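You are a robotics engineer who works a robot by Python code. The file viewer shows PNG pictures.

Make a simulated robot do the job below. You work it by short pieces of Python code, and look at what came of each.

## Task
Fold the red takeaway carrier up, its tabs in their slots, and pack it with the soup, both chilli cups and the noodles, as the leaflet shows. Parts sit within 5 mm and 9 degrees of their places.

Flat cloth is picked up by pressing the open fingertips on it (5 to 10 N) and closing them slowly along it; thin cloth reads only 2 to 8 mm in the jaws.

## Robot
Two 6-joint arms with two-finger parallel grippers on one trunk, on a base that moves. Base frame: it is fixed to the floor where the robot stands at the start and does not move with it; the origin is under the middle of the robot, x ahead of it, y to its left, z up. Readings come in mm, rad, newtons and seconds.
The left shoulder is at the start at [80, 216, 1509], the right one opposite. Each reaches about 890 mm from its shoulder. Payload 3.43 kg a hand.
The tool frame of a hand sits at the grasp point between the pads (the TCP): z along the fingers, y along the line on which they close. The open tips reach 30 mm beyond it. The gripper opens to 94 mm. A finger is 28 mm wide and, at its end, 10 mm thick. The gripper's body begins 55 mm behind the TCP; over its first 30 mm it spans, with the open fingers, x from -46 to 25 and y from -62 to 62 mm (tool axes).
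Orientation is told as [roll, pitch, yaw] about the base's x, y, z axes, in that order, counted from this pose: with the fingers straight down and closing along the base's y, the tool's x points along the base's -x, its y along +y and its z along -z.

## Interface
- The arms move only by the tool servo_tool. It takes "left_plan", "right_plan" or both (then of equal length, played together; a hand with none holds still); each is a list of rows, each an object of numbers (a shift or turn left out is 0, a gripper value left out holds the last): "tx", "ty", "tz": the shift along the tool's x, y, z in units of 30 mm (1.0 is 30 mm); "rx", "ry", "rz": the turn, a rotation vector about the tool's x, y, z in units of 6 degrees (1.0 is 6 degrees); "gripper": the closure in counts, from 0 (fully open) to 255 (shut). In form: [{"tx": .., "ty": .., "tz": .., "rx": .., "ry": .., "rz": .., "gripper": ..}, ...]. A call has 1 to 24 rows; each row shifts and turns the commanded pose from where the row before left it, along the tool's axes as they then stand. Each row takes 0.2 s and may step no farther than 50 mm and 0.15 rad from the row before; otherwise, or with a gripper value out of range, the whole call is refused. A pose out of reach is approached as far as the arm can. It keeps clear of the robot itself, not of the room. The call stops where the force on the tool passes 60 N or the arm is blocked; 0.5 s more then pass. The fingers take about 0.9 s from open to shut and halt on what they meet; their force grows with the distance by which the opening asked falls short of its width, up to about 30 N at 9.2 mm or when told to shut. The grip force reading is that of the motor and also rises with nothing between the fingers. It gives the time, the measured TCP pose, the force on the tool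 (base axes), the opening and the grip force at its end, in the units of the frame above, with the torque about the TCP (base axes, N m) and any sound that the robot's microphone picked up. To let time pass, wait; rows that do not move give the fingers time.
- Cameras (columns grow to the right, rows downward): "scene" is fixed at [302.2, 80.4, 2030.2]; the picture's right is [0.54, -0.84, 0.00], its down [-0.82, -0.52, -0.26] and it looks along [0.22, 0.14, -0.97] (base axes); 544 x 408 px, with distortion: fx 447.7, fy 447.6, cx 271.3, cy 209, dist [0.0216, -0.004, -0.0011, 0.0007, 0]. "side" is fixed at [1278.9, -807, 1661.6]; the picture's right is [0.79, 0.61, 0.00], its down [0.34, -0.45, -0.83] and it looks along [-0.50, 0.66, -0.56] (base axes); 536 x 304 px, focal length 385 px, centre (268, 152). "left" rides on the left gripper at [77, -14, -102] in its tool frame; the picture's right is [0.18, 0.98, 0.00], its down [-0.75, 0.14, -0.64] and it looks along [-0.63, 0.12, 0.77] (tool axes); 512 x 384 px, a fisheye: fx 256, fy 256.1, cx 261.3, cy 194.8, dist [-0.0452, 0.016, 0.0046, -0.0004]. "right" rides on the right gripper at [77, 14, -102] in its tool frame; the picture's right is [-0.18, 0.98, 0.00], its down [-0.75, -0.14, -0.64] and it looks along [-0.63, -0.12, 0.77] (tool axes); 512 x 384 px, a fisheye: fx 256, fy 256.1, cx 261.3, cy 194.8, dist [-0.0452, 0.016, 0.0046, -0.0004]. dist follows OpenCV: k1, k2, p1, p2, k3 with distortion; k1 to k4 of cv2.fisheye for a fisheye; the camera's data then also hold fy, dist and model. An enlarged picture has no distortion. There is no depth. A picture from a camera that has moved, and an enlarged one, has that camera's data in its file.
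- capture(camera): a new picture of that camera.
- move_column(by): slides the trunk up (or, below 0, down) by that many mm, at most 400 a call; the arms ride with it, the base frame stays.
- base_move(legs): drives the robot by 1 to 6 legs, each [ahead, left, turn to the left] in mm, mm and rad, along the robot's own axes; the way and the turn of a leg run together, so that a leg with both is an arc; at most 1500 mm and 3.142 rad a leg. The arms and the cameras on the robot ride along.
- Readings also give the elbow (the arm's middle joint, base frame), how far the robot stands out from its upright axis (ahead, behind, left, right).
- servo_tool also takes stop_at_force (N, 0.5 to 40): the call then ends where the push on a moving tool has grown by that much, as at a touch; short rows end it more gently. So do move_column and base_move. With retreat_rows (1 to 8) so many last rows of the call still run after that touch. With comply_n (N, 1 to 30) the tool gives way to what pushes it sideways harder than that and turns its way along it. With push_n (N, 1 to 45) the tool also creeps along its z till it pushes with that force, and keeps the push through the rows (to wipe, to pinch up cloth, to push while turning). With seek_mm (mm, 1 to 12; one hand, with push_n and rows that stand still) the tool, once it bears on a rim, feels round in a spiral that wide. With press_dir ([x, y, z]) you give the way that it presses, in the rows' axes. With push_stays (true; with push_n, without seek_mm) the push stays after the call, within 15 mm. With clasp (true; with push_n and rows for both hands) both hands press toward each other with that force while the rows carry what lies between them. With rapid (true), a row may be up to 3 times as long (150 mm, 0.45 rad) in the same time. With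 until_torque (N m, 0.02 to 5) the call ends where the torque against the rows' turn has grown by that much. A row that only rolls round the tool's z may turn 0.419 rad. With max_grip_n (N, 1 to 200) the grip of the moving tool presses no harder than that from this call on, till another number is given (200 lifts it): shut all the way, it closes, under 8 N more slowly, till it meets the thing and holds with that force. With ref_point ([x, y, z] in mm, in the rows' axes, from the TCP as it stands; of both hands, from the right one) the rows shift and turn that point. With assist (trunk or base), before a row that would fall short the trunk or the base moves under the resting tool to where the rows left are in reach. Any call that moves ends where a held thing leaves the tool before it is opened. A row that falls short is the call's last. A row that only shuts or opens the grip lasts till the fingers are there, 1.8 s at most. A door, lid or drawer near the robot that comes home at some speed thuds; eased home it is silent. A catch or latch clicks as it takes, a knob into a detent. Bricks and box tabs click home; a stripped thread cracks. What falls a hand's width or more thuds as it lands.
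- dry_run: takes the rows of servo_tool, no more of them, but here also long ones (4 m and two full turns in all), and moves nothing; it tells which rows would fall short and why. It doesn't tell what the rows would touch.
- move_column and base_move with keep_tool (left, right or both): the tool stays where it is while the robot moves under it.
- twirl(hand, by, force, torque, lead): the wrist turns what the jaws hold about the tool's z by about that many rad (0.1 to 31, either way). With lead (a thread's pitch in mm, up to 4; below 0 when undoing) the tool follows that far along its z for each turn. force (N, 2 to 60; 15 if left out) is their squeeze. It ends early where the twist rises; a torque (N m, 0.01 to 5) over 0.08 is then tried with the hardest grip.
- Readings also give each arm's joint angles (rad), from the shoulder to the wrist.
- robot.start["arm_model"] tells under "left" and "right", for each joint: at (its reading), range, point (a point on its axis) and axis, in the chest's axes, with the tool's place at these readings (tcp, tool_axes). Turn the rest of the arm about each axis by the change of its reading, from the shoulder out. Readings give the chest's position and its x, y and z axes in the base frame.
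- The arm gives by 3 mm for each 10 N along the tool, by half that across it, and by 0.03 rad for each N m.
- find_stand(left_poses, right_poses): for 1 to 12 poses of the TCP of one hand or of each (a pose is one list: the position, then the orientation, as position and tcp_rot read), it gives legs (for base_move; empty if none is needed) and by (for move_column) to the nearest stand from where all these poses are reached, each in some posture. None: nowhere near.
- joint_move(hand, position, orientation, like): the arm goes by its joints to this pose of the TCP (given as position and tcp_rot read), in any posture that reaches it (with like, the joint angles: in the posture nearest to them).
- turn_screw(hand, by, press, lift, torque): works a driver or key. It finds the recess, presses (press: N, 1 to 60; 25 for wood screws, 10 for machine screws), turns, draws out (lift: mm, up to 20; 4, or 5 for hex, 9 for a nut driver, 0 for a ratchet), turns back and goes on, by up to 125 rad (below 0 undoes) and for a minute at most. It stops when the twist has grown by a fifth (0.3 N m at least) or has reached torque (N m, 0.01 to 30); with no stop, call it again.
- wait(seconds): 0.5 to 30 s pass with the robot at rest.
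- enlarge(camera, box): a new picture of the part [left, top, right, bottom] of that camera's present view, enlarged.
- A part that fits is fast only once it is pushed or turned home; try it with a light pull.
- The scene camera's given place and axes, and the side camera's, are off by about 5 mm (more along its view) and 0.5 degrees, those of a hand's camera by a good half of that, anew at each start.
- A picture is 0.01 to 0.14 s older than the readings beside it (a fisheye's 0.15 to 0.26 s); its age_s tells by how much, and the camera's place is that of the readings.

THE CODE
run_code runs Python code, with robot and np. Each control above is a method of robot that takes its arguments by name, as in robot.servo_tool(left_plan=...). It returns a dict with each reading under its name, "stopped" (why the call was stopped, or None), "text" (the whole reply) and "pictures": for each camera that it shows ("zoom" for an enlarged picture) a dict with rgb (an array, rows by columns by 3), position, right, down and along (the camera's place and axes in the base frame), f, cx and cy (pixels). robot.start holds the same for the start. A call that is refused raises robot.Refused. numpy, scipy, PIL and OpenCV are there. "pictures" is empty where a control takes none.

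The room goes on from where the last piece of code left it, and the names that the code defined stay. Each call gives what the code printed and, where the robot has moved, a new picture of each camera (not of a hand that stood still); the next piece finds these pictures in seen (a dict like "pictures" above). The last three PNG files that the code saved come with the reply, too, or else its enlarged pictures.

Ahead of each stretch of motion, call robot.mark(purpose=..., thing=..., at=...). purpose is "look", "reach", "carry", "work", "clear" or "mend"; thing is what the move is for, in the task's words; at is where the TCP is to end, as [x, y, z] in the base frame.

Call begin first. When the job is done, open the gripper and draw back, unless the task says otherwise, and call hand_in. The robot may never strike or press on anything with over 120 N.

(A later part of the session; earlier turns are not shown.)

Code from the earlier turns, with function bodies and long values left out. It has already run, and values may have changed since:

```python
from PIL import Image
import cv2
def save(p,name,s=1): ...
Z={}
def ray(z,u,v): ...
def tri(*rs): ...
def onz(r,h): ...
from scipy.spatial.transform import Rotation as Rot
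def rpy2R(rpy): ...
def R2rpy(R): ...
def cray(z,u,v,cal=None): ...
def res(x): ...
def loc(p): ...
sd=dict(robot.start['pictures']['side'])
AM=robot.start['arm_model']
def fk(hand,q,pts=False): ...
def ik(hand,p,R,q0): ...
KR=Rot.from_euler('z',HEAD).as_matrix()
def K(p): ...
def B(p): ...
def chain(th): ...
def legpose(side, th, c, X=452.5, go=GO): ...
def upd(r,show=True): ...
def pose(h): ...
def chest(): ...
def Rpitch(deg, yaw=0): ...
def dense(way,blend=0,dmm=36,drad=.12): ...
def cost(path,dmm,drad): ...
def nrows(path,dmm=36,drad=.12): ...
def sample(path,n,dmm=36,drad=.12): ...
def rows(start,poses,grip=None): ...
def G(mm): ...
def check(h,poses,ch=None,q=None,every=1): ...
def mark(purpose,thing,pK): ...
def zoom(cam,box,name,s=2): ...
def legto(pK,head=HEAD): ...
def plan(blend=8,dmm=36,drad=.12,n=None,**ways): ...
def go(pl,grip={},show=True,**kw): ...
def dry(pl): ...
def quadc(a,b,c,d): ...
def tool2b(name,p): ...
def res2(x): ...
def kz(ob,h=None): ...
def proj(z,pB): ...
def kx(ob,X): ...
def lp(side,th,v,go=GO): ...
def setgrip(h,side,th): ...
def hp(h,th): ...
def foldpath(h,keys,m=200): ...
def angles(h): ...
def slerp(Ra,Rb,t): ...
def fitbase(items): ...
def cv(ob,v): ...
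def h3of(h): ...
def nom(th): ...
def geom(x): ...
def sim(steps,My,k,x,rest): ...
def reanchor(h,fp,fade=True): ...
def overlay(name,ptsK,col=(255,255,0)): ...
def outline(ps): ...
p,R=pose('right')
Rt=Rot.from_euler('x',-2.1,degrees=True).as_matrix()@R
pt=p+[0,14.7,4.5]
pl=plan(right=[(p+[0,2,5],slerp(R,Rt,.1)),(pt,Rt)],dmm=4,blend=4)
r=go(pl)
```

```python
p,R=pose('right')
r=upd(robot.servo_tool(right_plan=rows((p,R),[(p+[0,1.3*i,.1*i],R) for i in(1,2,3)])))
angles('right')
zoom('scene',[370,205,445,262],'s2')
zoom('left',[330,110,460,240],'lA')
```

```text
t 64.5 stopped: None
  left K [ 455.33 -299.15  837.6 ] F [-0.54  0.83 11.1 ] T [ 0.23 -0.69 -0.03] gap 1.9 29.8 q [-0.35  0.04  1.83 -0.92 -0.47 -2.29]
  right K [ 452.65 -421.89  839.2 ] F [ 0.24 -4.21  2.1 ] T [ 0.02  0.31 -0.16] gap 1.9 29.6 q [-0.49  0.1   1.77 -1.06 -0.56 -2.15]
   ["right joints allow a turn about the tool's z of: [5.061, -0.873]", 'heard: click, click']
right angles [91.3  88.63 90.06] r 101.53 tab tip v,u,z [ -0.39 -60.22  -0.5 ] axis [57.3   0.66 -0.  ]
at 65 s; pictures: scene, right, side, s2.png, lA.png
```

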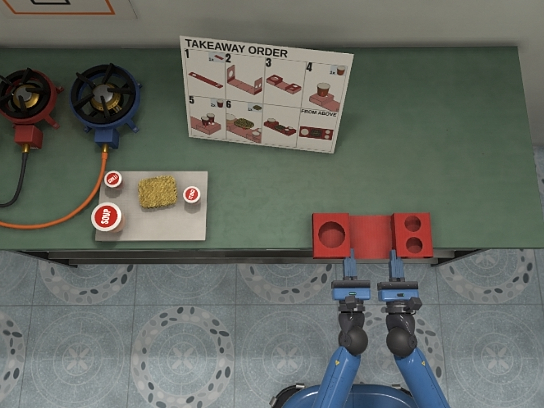

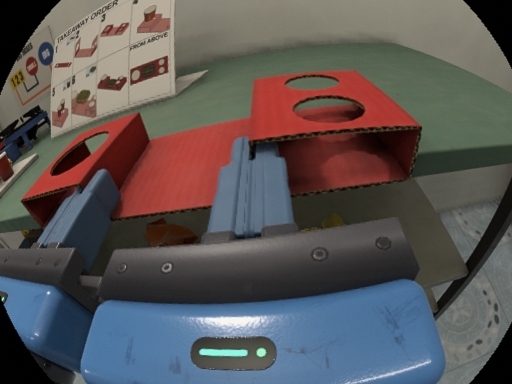

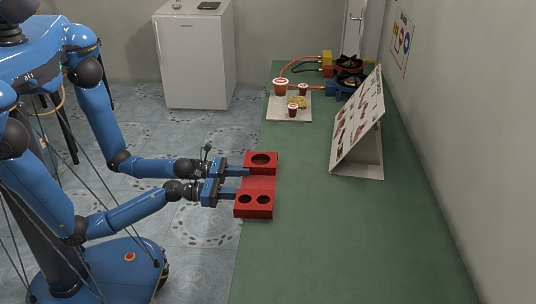

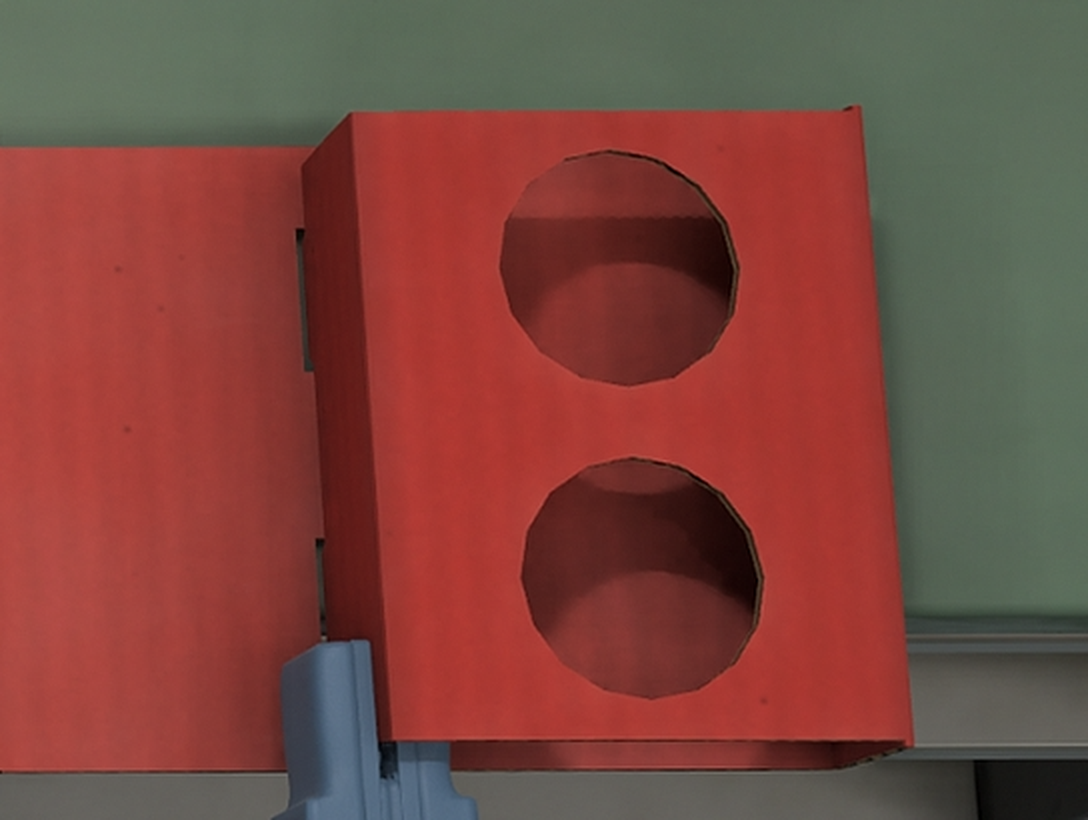

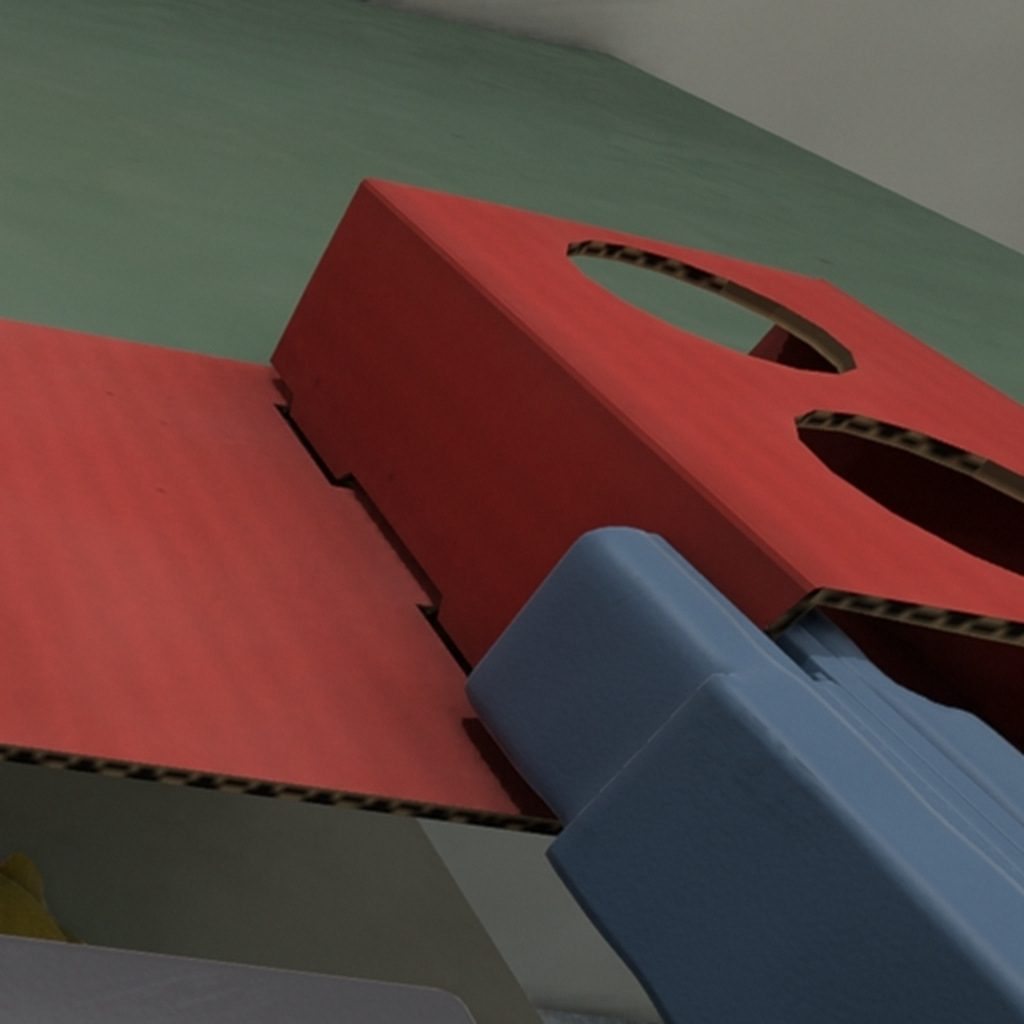

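```python
p,R=pose('right')
mark('work','tabs at the chilli end',p-[0,0,2.5])
r=upd(robot.servo_tool(right_plan=[{'tx':0.}]*5,push_n=12,press_dir=[float(x) for x in R.T@[0,0,-1]]))
angles('right');angles('left')
zoom('scene',[305,186,445,291],'s2')
zoom('left',[330,110,460,240],'lA')
zoom('right',[60,100,200,230],'rA')
```

```text
t 65.7 stopped: None
  left K [ 455.17 -297.74  837.2 ] F [-0.34  0.58  9.7 ] T [ 0.17 -0.89 -0.09] gap 1.9 30.1 q [-0.35  0.04  1.82 -0.95 -0.45 -2.26]
  right K [ 450.95 -421.75  835.4 ] F [-0.84 -3.87 12.1 ] T [-0.3   0.07 -0.19] gap 1.9 29.8 q [-0.49  0.1   1.75 -1.11 -0.54 -2.11]
   ["right joints allow a turn about the tool's z of: [5.061, -0.873]"]
right angles [91.49 90.13 88.97] r 100.65 tab tip v,u,z [ -1.81 -60.53  -3.26] axis [57.29  0.45  0.85]
left angles [86.46 94.58 89.25] r 97.99 tab tip v,u,z [-0.99 63.49 -2.38] axis [57.29  0.24  0.73]
at 66 s; pictures: scene, right, left, side, s2.png, lA.png, rA.png
```

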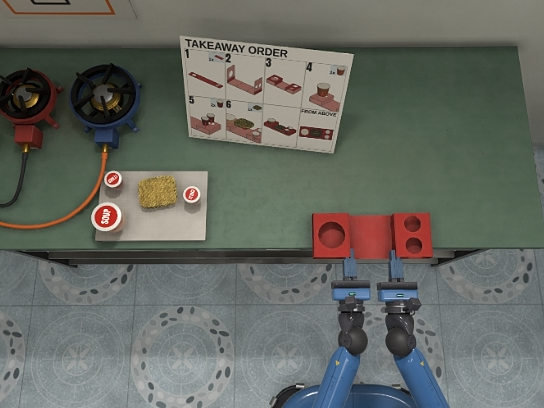

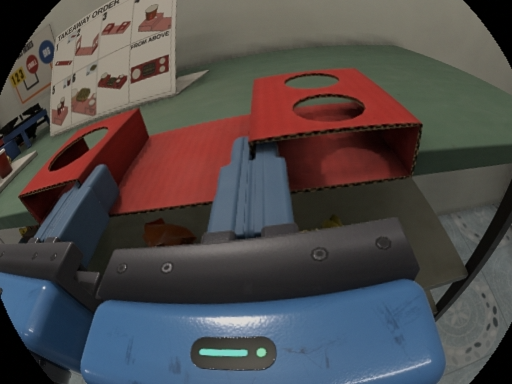

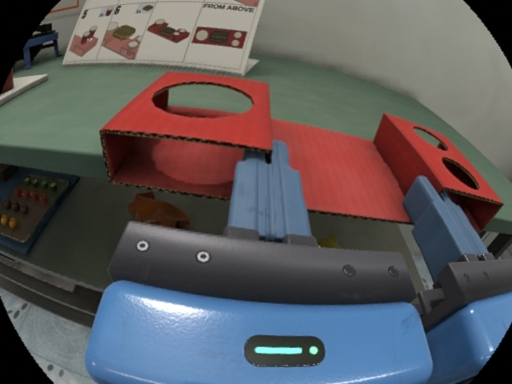

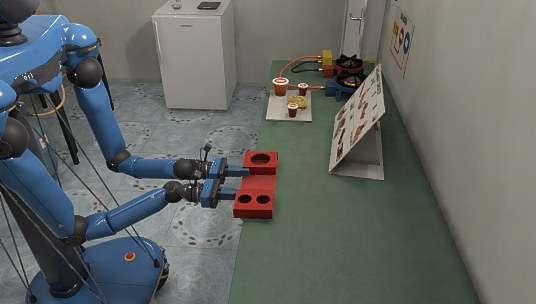

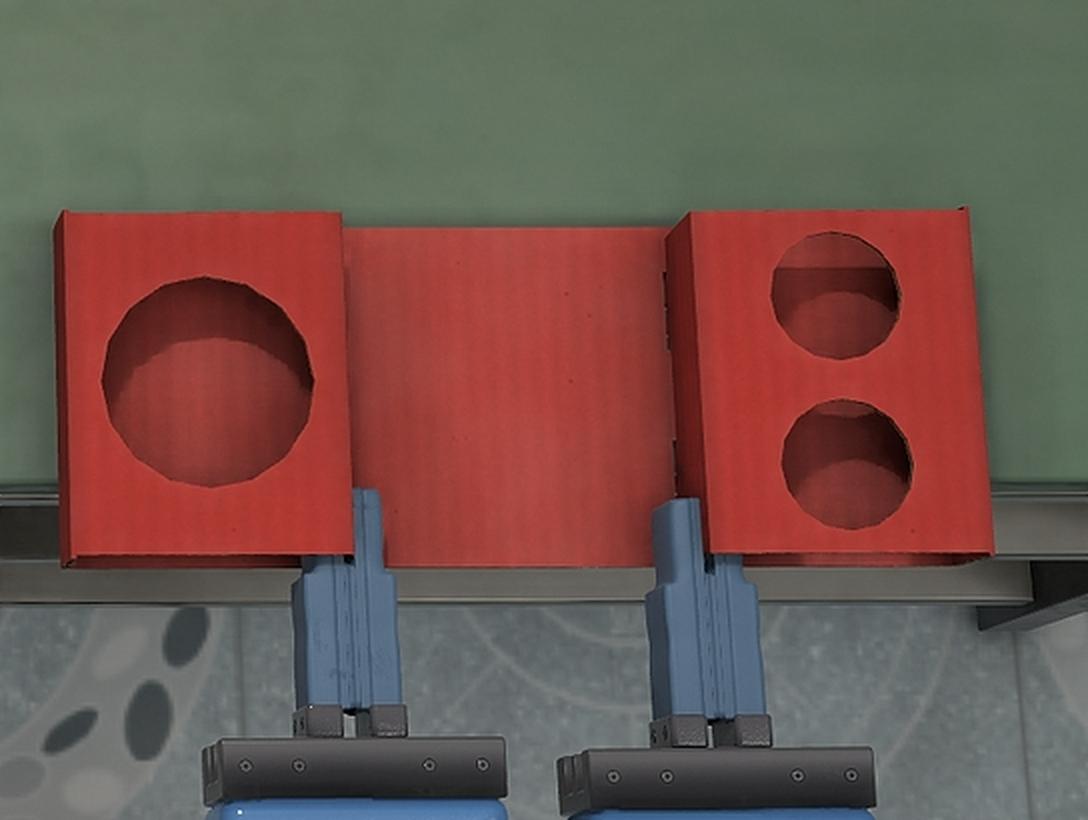

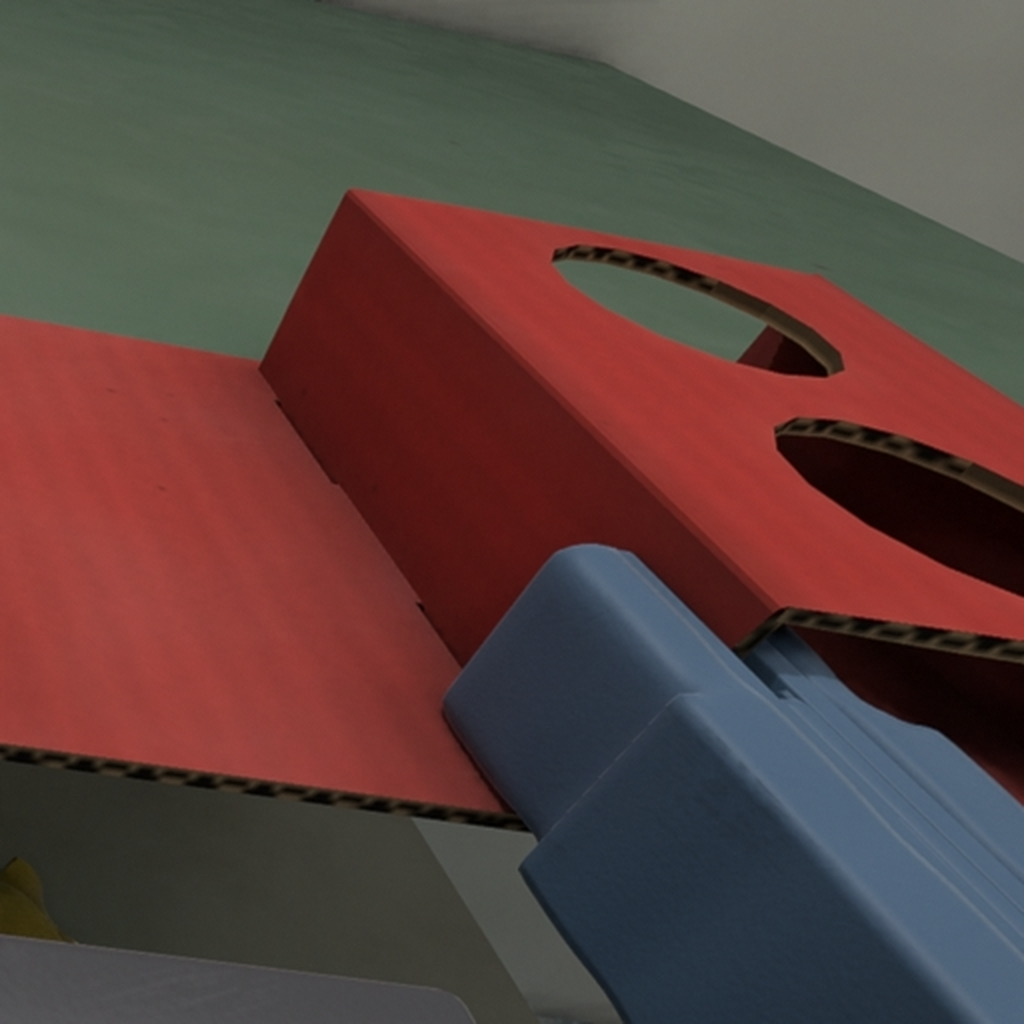

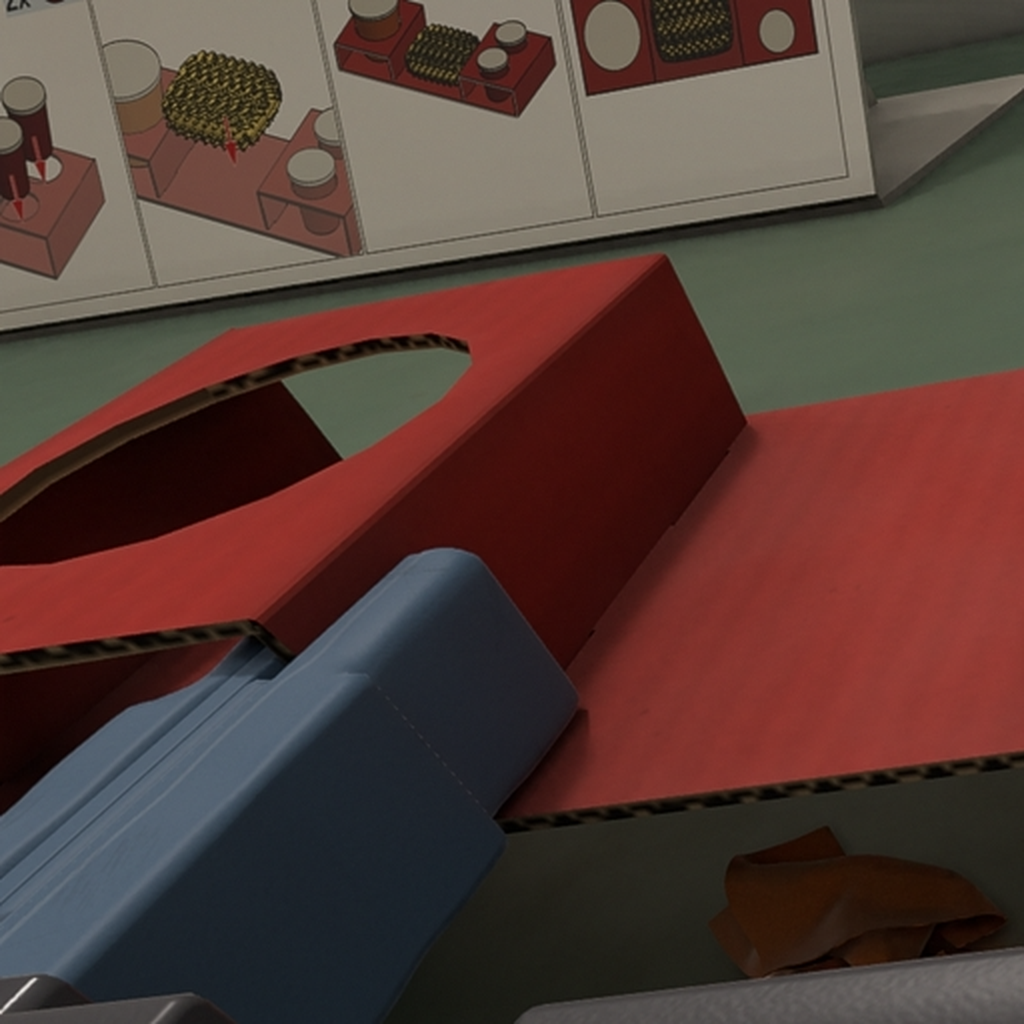

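```python
def ortho(z,c,h,half=80,res=.2):
    if isinstance(z,str): z=Z[z]
    a=np.arange(-half,half,res); XX,YY=np.meshgrid(c[0]-a,c[1]-a,indexing='ij')
    P=np.c_[XX.ravel(),YY.ravel(),np.full(XX.size,h)]@KR.T; px=proj(z,P).reshape(*XX.shape,2).astype(np.float32)
    return cv2.remap(z['rgb'],px[...,0],px[...,1],cv2.INTER_CUBIC),XX,YY
def noodle(z,c,h):
    im,XX,YY=ortho(z,c,h); hsv=cv2.cvtColor(im,cv2.COLOR_RGB2HSV)
    m=((hsv[...,0]>15)&(hsv[...,0]<35)&(hsv[...,1]>90)&(hsv[...,2]>40)).astype(np.uint8); m=cv2.morphologyEx(m,cv2.MORPH_CLOSE,np.ones((9,9)));m=cv2.morphologyEx(m,cv2.MORPH_OPEN,np.ones((5,5)))
    cn=max(cv2.findContours(m,cv2.RETR_EXTERNAL,cv2.CHAIN_APPROX_NONE)[0],key=cv2.contourArea); rc=cv2.minAreaRect(cn)
    im=im.copy(); cv2.polylines(im,[cv2.boxPoints(rc).astype(np.int32)],True,(0,255,255),1)
    print('noodles',c[0]+80-rc[0][1]*.2,c[1]+80-rc[0][0]*.2,np.array(rc[1])*.2,rc[2]); return im
zoom('scene',[120,162,210,230],'sn')
Image.fromarray(noodle('sn',[630,215],845)).save('n.png')
for n,(a,b,h) in dict(soup=((52,510),(303,505),899),ch1=((161,195),(308,192),882),ch2=((820,322),(966,320),882)).items(): print(n,np.linalg.norm(kz(('sf',*a),h)-kz(('sf',*b),h)),(kz(('sf',*a),h)+kz(('sf',*b),h))/2)
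print(K(tri(cray('sf',712,160),cray('df',668,385))[0]),K(tri(cray('sf',485,428),cray('df',453,284))[0]))
sc=dict(seen['scene']); sc['cam']='scene'; print('base front',kz((sc,350,384),250),kz((sc,398,387),150))
print('leaflet',kz((sc,333,153),820),kz((sc,189,137),820),K(tri(cray(sc,353,54),cray(sd,385,111))[0]))
zoom('side',[262,76,330,122],'df2')
```

```text
noodles 644.0137878417969 222.42666625976562 [ 91.45 107.39] 80.08724212646484
soup 77.70261779530146 [560.98 336.54 899.  ]
ch1 47.18445820034121 [668.57 334.01 882.  ]
ch2 46.45073335042647 [625.58 120.59 882.  ]
[689.2  188.89 848.37] [598.24 256.21 855.34]
base front [  72.7  -382.16  250.  ] [  49.89 -585.39  150.  ]
leaflet [ 766.97 -269.64  820.  ] [817.44 147.49 820.  ] [ 912.85 -286.72 1088.47]
at 66 s; pictures: sn.png, n.png, df2.png
```

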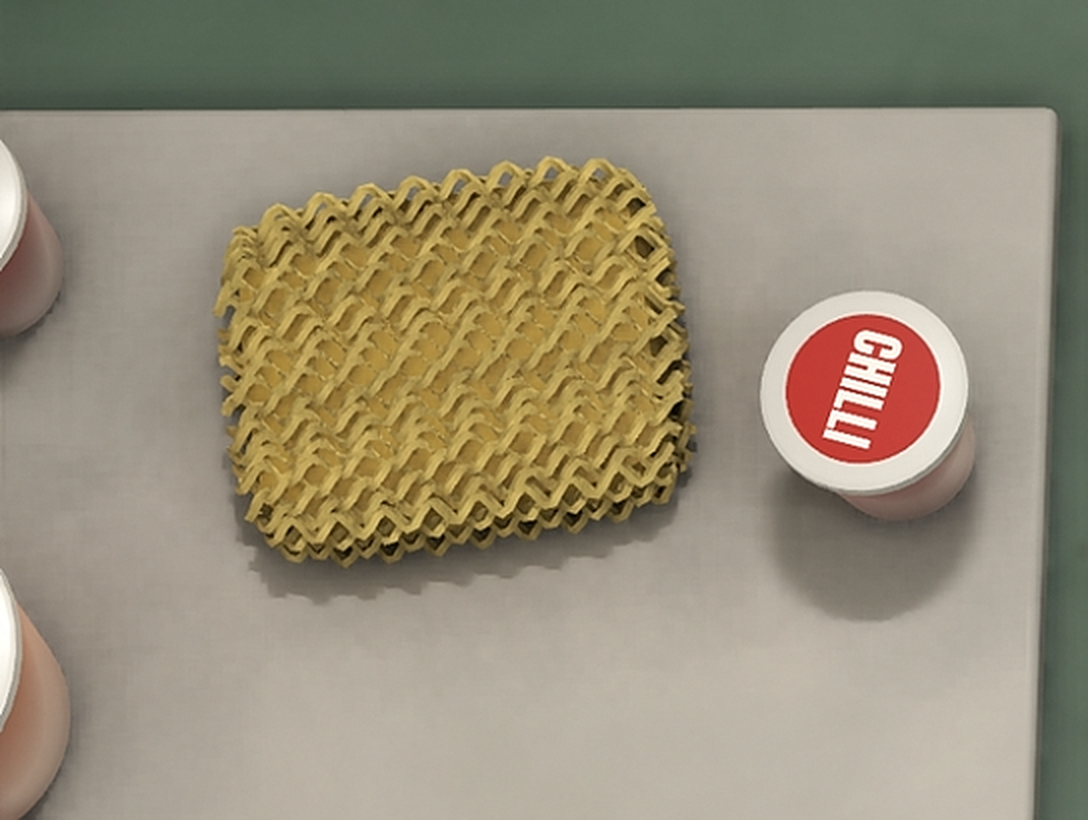

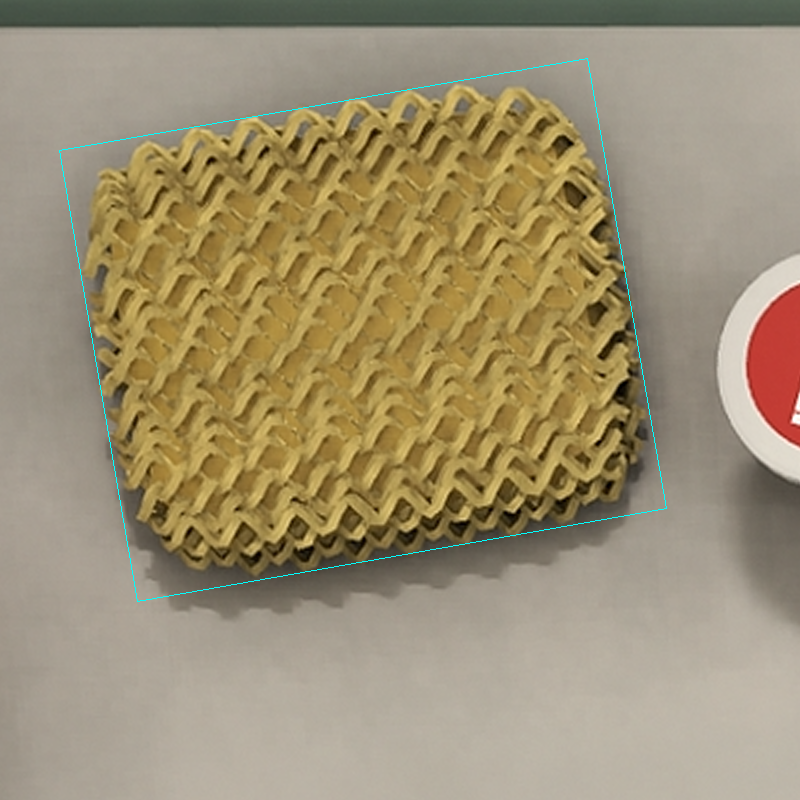

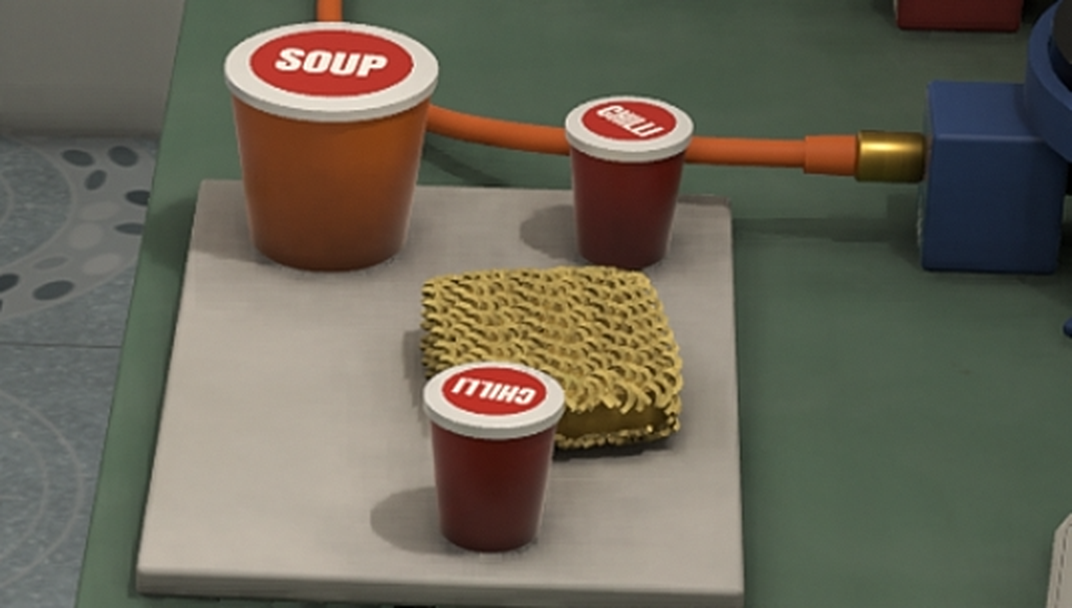

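```python
m=AM['left']; Pm=np.array(m['point']); S=Pm[1]; El=Pm[3]; W=Pm[5]
LU=np.linalg.norm(El-S); LF=np.linalg.norm(W-El)
el=lambda v:np.arctan2(v[2],np.hypot(v[0],v[1])); eU0,eF0=el(El-S),el(W-El)
def aik(p,R):  # left arm, chest axes, negative wrist branch
    w=p-205*R[:,2]-S; d=np.linalg.norm(w)
    if d>LU+LF-1: return None
    q1=np.arctan2(w[1],w[0]); e=el(w); eU=e-np.arccos((LU**2+d*d-LF**2)/(2*LU*d)); eF=e+np.arccos((LF**2+d*d-LU**2)/(2*LF*d))
    q2=m['at'][1]+eU-eU0; q4=m['at'][3]+(eF-eU)-(eF0-eU0)
    Rf=Rot.from_euler('ZY',[q1,np.pi/2-(q2+q4)]).as_matrix(); z=Rf.T@R[:,2]
    return q1,q2,q4,-np.arccos(z[0]),d
def line(a,b,Ra,Rb,zc): 
    a,b=np.array(a,float),np.array(b,float)
    return [(a,Ra),(b,Rb)]+[(np.r_[(a*(1-t)+b*t)[:2],zc],slerp(Ra,Rb,t)) for t in np.linspace(0,1,6)]
for pit in(90,75,68):
    Rc=Rpitch(pit)
    PS=line([561,336,905],[585,-252,899],Rc,Rc,970)+line([669,335,901],[614,-468,895],Rc,Rc,983)+line([626,121,901],[556,-468,895],Rc,Rc,983)+line([645,223,863],[585,-360,857],Rpitch(90),Rpitch(90),945)
    best=[]
    for Xb in range(-30,101,20):
      for Yb in range(-340,-199,20):
        for hz in range(1260,1511,25):
            qs=[aik(p-[Xb,Yb,hz],R) for p,R in PS]
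            if any(q is None for q in qs): continue
            qs=np.array(qs); best.append((min((2.007+qs[:,3].min())*200,LU+LF-qs[:,4].max()),Xb,Yb,hz,qs[:,3].min(),qs[:,4].max()))
    print(pit,LU+LF,np.array(sorted(best)[::-1][:5]))
```

```text
90 684.0919497111951 [[ -38.05   90.   -240.   1360.     -2.2   679.53]
 [ -38.7    90.   -260.   1360.     -2.2   676.81]
 [ -47.5    70.   -260.   1335.     -2.24  682.9 ]
 [ -52.78   90.   -260.   1335.     -2.27  667.81]
 [ -52.83   90.   -240.   1335.     -2.27  670.35]]
75 684.0919497111951 [[  15.16   90.   -260.   1410.     -1.93  663.42]
 [  13.02   90.   -240.   1410.     -1.93  671.08]
 [   9.03   90.   -280.   1410.     -1.93  675.06]
 [   8.58   90.   -260.   1435.     -1.86  675.51]
 [   7.06   70.   -260.   1410.     -1.91  677.03]]
68 684.0919497111951 [[  19.94   90.   -260.   1435.     -1.86  664.15]
 [  19.4    70.   -260.   1410.     -1.91  664.69]
 [  16.15   90.   -240.   1410.     -1.93  661.39]
 [  15.16   90.   -260.   1410.     -1.93  651.55]
 [  14.4    90.   -280.   1410.     -1.93  663.4 ]]
at 66 s; pictures: none, as the robot has not moved
```

```python
p,R=pose('right')
mark('clear','carrier flap at the chilli end',[250,-800,860])
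rw=rows((p,R),[(p+[0,-.7,2.5],R),(p+[0,-1.4,4.5],R),(p+[0,-1.5,5.5],R),(p+[0,-1.5,5.8],R)]); rw[1]['gripper']=G(13)
r=upd(robot.servo_tool(right_plan=rw))
zoom('left',[330,110,490,250],'lA')
zoom('right',[190,70,450,250],'rA')
```

```text
t 66.6 stopped: None
  left K [ 455.17 -297.74  837.2 ] F [-1.35 -0.79 12.6 ] T [ 0.18 -0.46 -0.05] gap 1.9 29.8 q [-0.35  0.04  1.83 -0.94 -0.46 -2.27]
  right K [ 451.24 -420.02  836.  ] F [0.52 0.62 1.9 ] T [ 0.   -0.07  0.  ] gap 12.9 0.0 q [-0.5   0.1   1.76 -1.08 -0.56 -2.13]
   ["right joints allow a turn about the tool's z of: [5.061, -0.873]"]
at 67 s; pictures: scene, right, side, lA.png, rA.png
```

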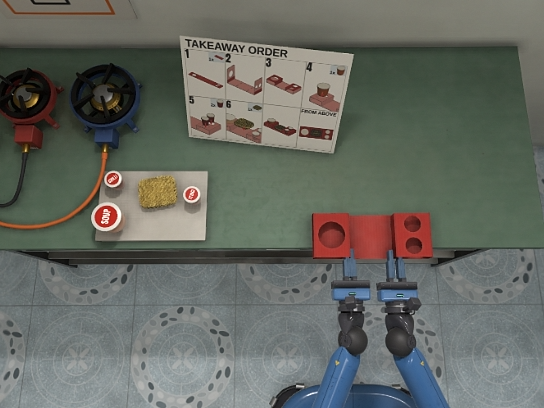

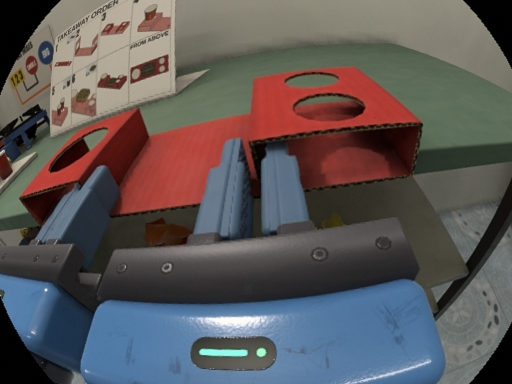

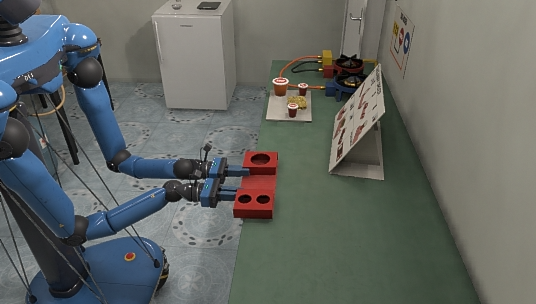

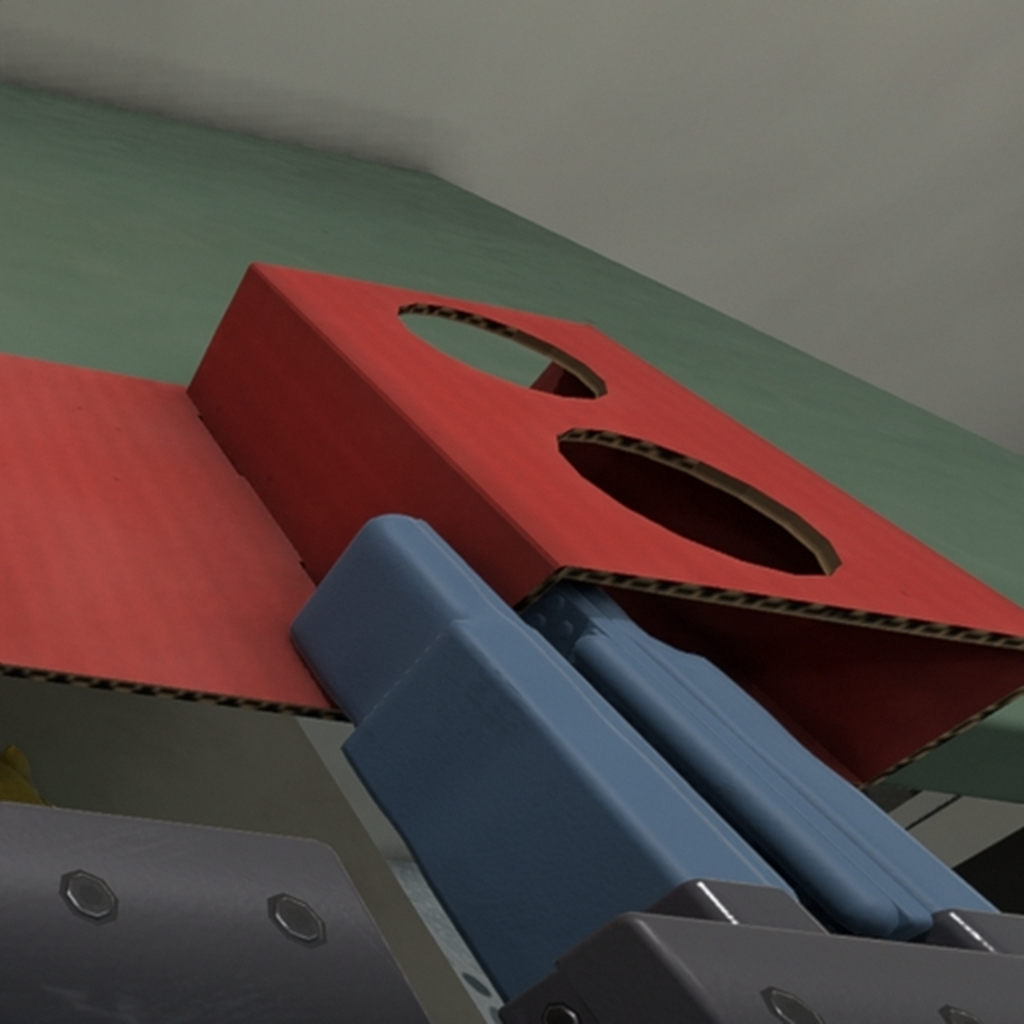

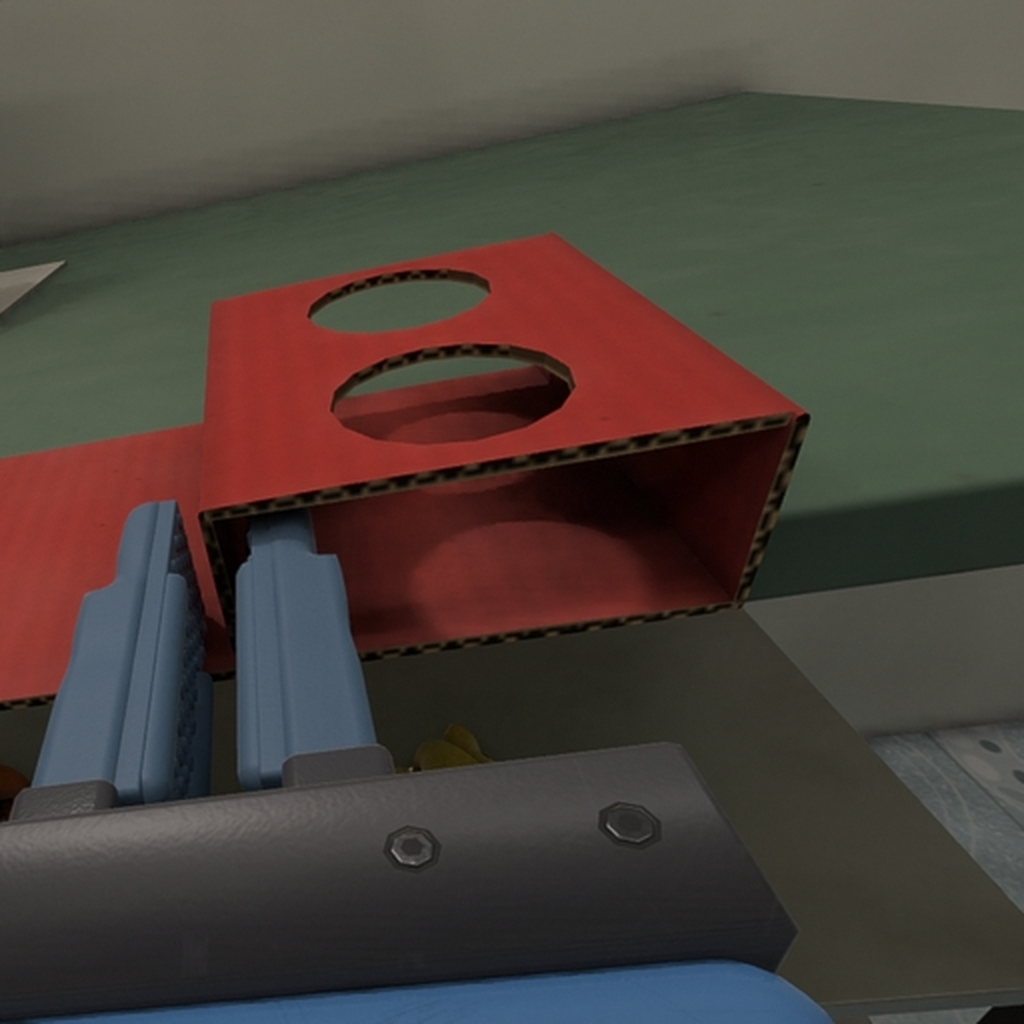

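```python
p,R=pose('right')
first=[(p+[-1,0,2],R),(p+[-10,-.5,2.5],R),(p+[-28,-1,2.5],R)]
Rp=Rot.from_euler('x',45,degrees=True).as_matrix()@R
path=dense([first[-1],(p+[-60,-12,4],R),(np.array([300,-800,860.]),Rp)],8)
ps=first+sample(path,nrows(path))[1:]
check('right',ps); dry({'right':ps})
r=go({'right':ps}); assert not r['stopped']
p,R=pose('left')
mark('carry','red takeaway carrier',p+[62,0,0])
first=[(p+[0,0,4],R),(p+[1,0,8],R)]
path=dense([first[-1],(p+[15,0,12],R),(p+[62,0,12],R)],6,dmm=14)
r=go({'left':first+sample(path,nrows(path,dmm=14),dmm=14)})
zoom('left',[80,60,512,250],'lA')
zoom('side',[205,140,355,225],'d1')
```

```text
right err 0.0001 margin -0.46 end [ 0.79 -0.2   2.15  1.23 -0.87 -3.42] min [-0.54 -0.32  1.76 -1.1  -0.87 -3.47] max [ 0.79  0.1   2.22  1.23 -0.32 -2.12] step 0.4125765074761127
right hand would fall short: row 10, 11, 12, 13, 14, 15 (row 10: joint 6 at its end (1 is at the shoulder); short by 7.0 mm and 0.017 rad; another posture of the arm reaches the last pose; with assist the robot looks for a place from which the rows are in reach)
t 69.8 stopped: None
  left K [ 455.17 -297.74  837.2 ] F [-1.63 -0.85 13.  ] T [ 0.18 -0.38 -0.02] gap 1.9 30.1 q [-0.35  0.04  1.83 -0.94 -0.46 -2.27]
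  right K [ 347.77 -628.74  848.7 ] F [-0.41 -0.81 -0.5 ] T [-0.02 -0.03 -0.01] gap 12.9 0.0 q [ 0.09 -0.3   2.2   0.3  -0.34 -3.  ]
   ['right hand out of reach, approached as far as the arm can: row 10 (row 10: joint 6 at its end (1 is at the shoulder); short by 7.0 mm and 0.017 rad)', "right joints allow a turn about the tool's z of: [5.934, 0.0]"]
  miss right [ 47.77 171.26 -11.3 ] [-20.87   0.28  -0.09]
t 72.0 stopped: None
  left K [ 516.89 -300.02  839.6 ] F [-0.36 -0.    0.1 ] T [0.01 0.02 0.02] gap 1.9 30.4 q [-0.3   0.2   1.65 -0.84 -0.43 -2.35]
  right K [ 349.83 -626.86  847.8 ] F [-0.03 -0.22  0.  ] T [-0.01 -0.03  0.01] gap 12.9 0.1 q [ 0.09 -0.3   2.2   0.29 -0.35 -2.99]
   ["left joints allow a turn about the tool's z of: [0.698, -5.236]"]
  miss left [-0.29 -2.28 -9.6 ] [-0.35  1.63  0.13]
at 72 s; pictures: scene, right, left, side, lA.png, d1.png
```

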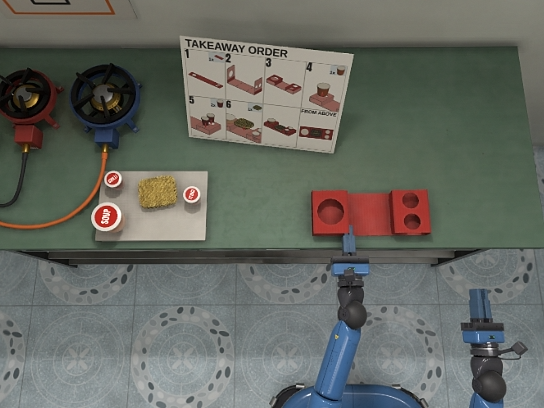

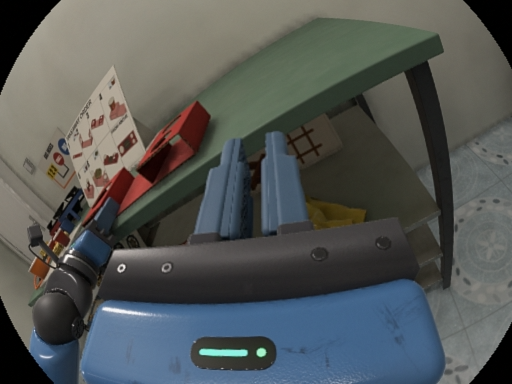

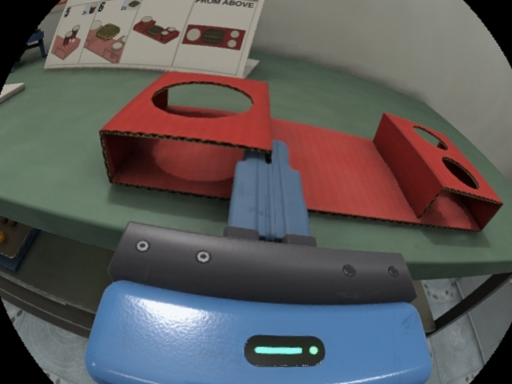

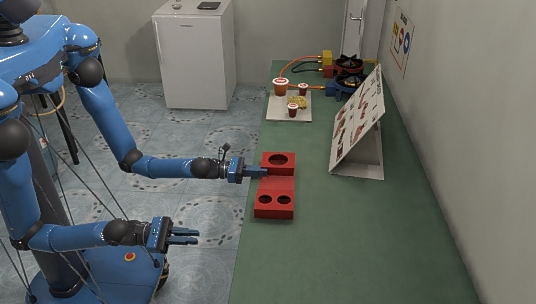

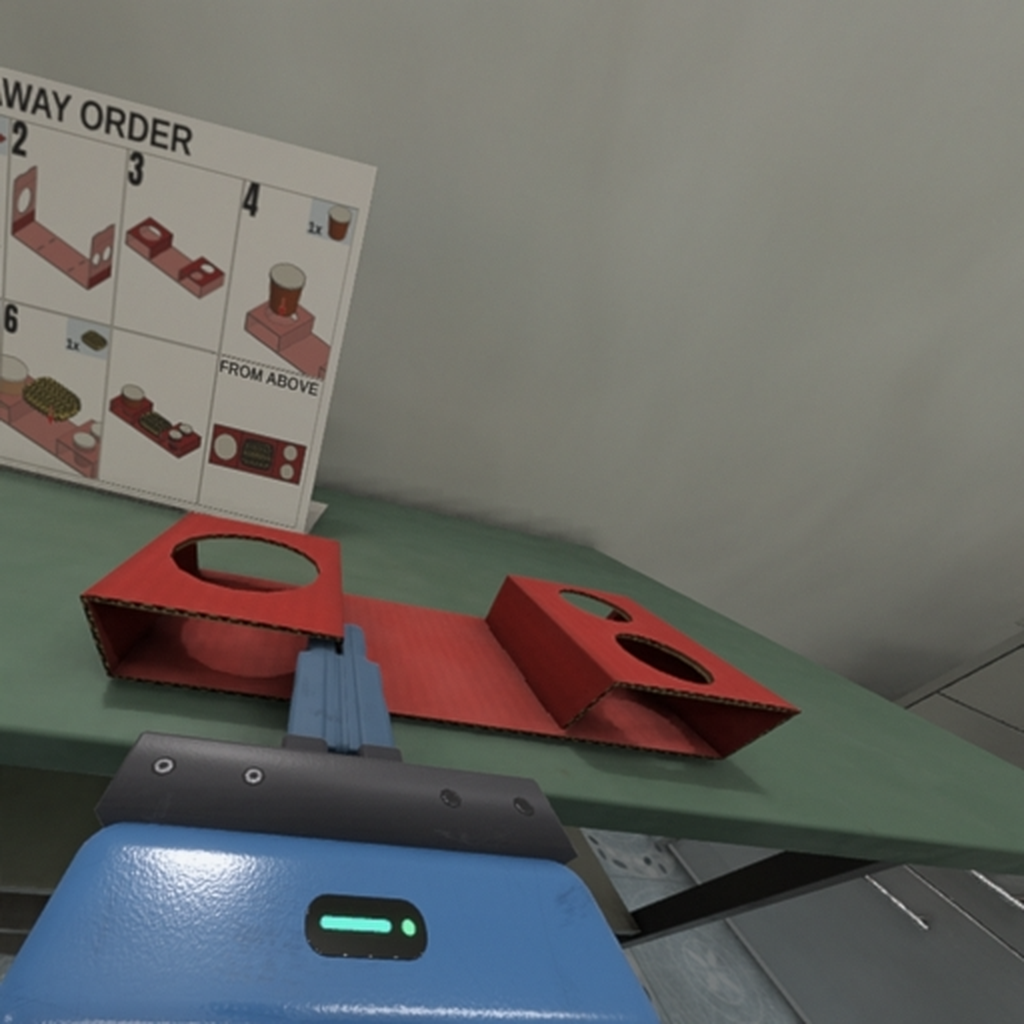

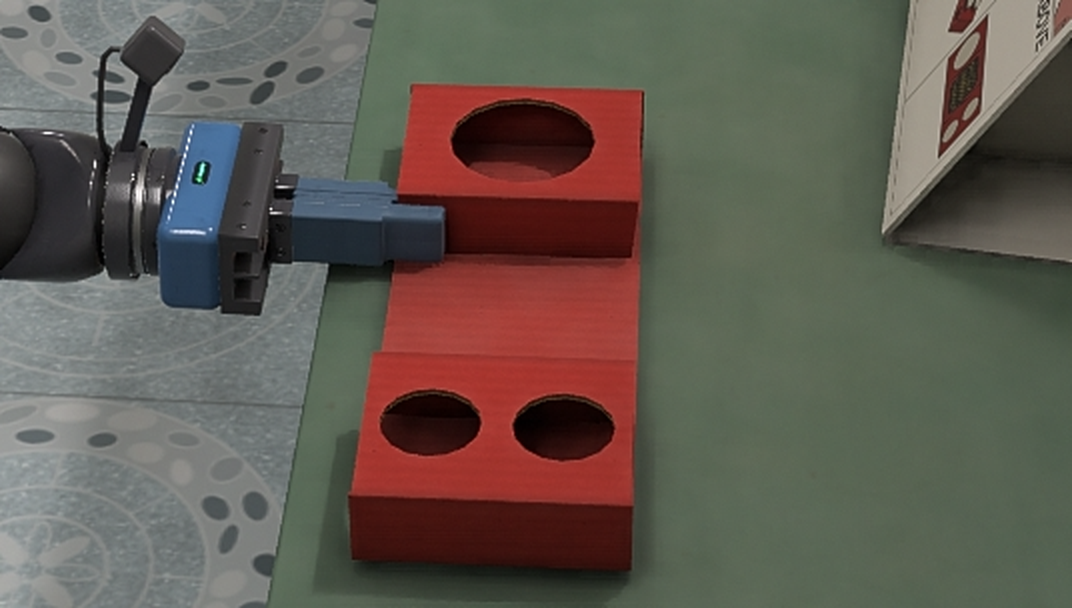

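```python
def dry(pl):
    t=robot.dry_run(**{h+'_plan':rows(pose(h),p if len(p)<=24 else [p[i] for i in np.linspace(0,len(p)-1,24).round().astype(int)]) for h,p in pl.items()})['text']
    print(t); assert t.startswith('every row is in reach')
p,R=pose('left')
mark('clear','red takeaway carrier',p+[-50,0,0])
r=upd(robot.servo_tool(left_plan=[{'gripper':G(13)}]))
zoom('left',[80,60,512,250],'lA')
zoom('side',[225,155,305,200],'d1')
zoom('right',[60,90,230,260],'rA')
```

```text
t 72.7 stopped: None
  left K [ 516.92 -300.16  839.5 ] F [-0.11 -0.17 -0.3 ] T [ 0.01  0.01 -0.02] gap 13.1 0.0 q [-0.3   0.2   1.65 -0.84 -0.43 -2.35]
  right K [ 349.74 -626.8   847.8 ] F [-0.25 -0.2   0.3 ] T [-0.04  0.01 -0.03] gap 12.9 0.0 q [ 0.09 -0.3   2.2   0.29 -0.35 -2.99]
   ["left joints allow a turn about the tool's z of: [0.698, -5.236]"]
at 73 s; pictures: scene, left, side, lA.png, d1.png, rA.png
```

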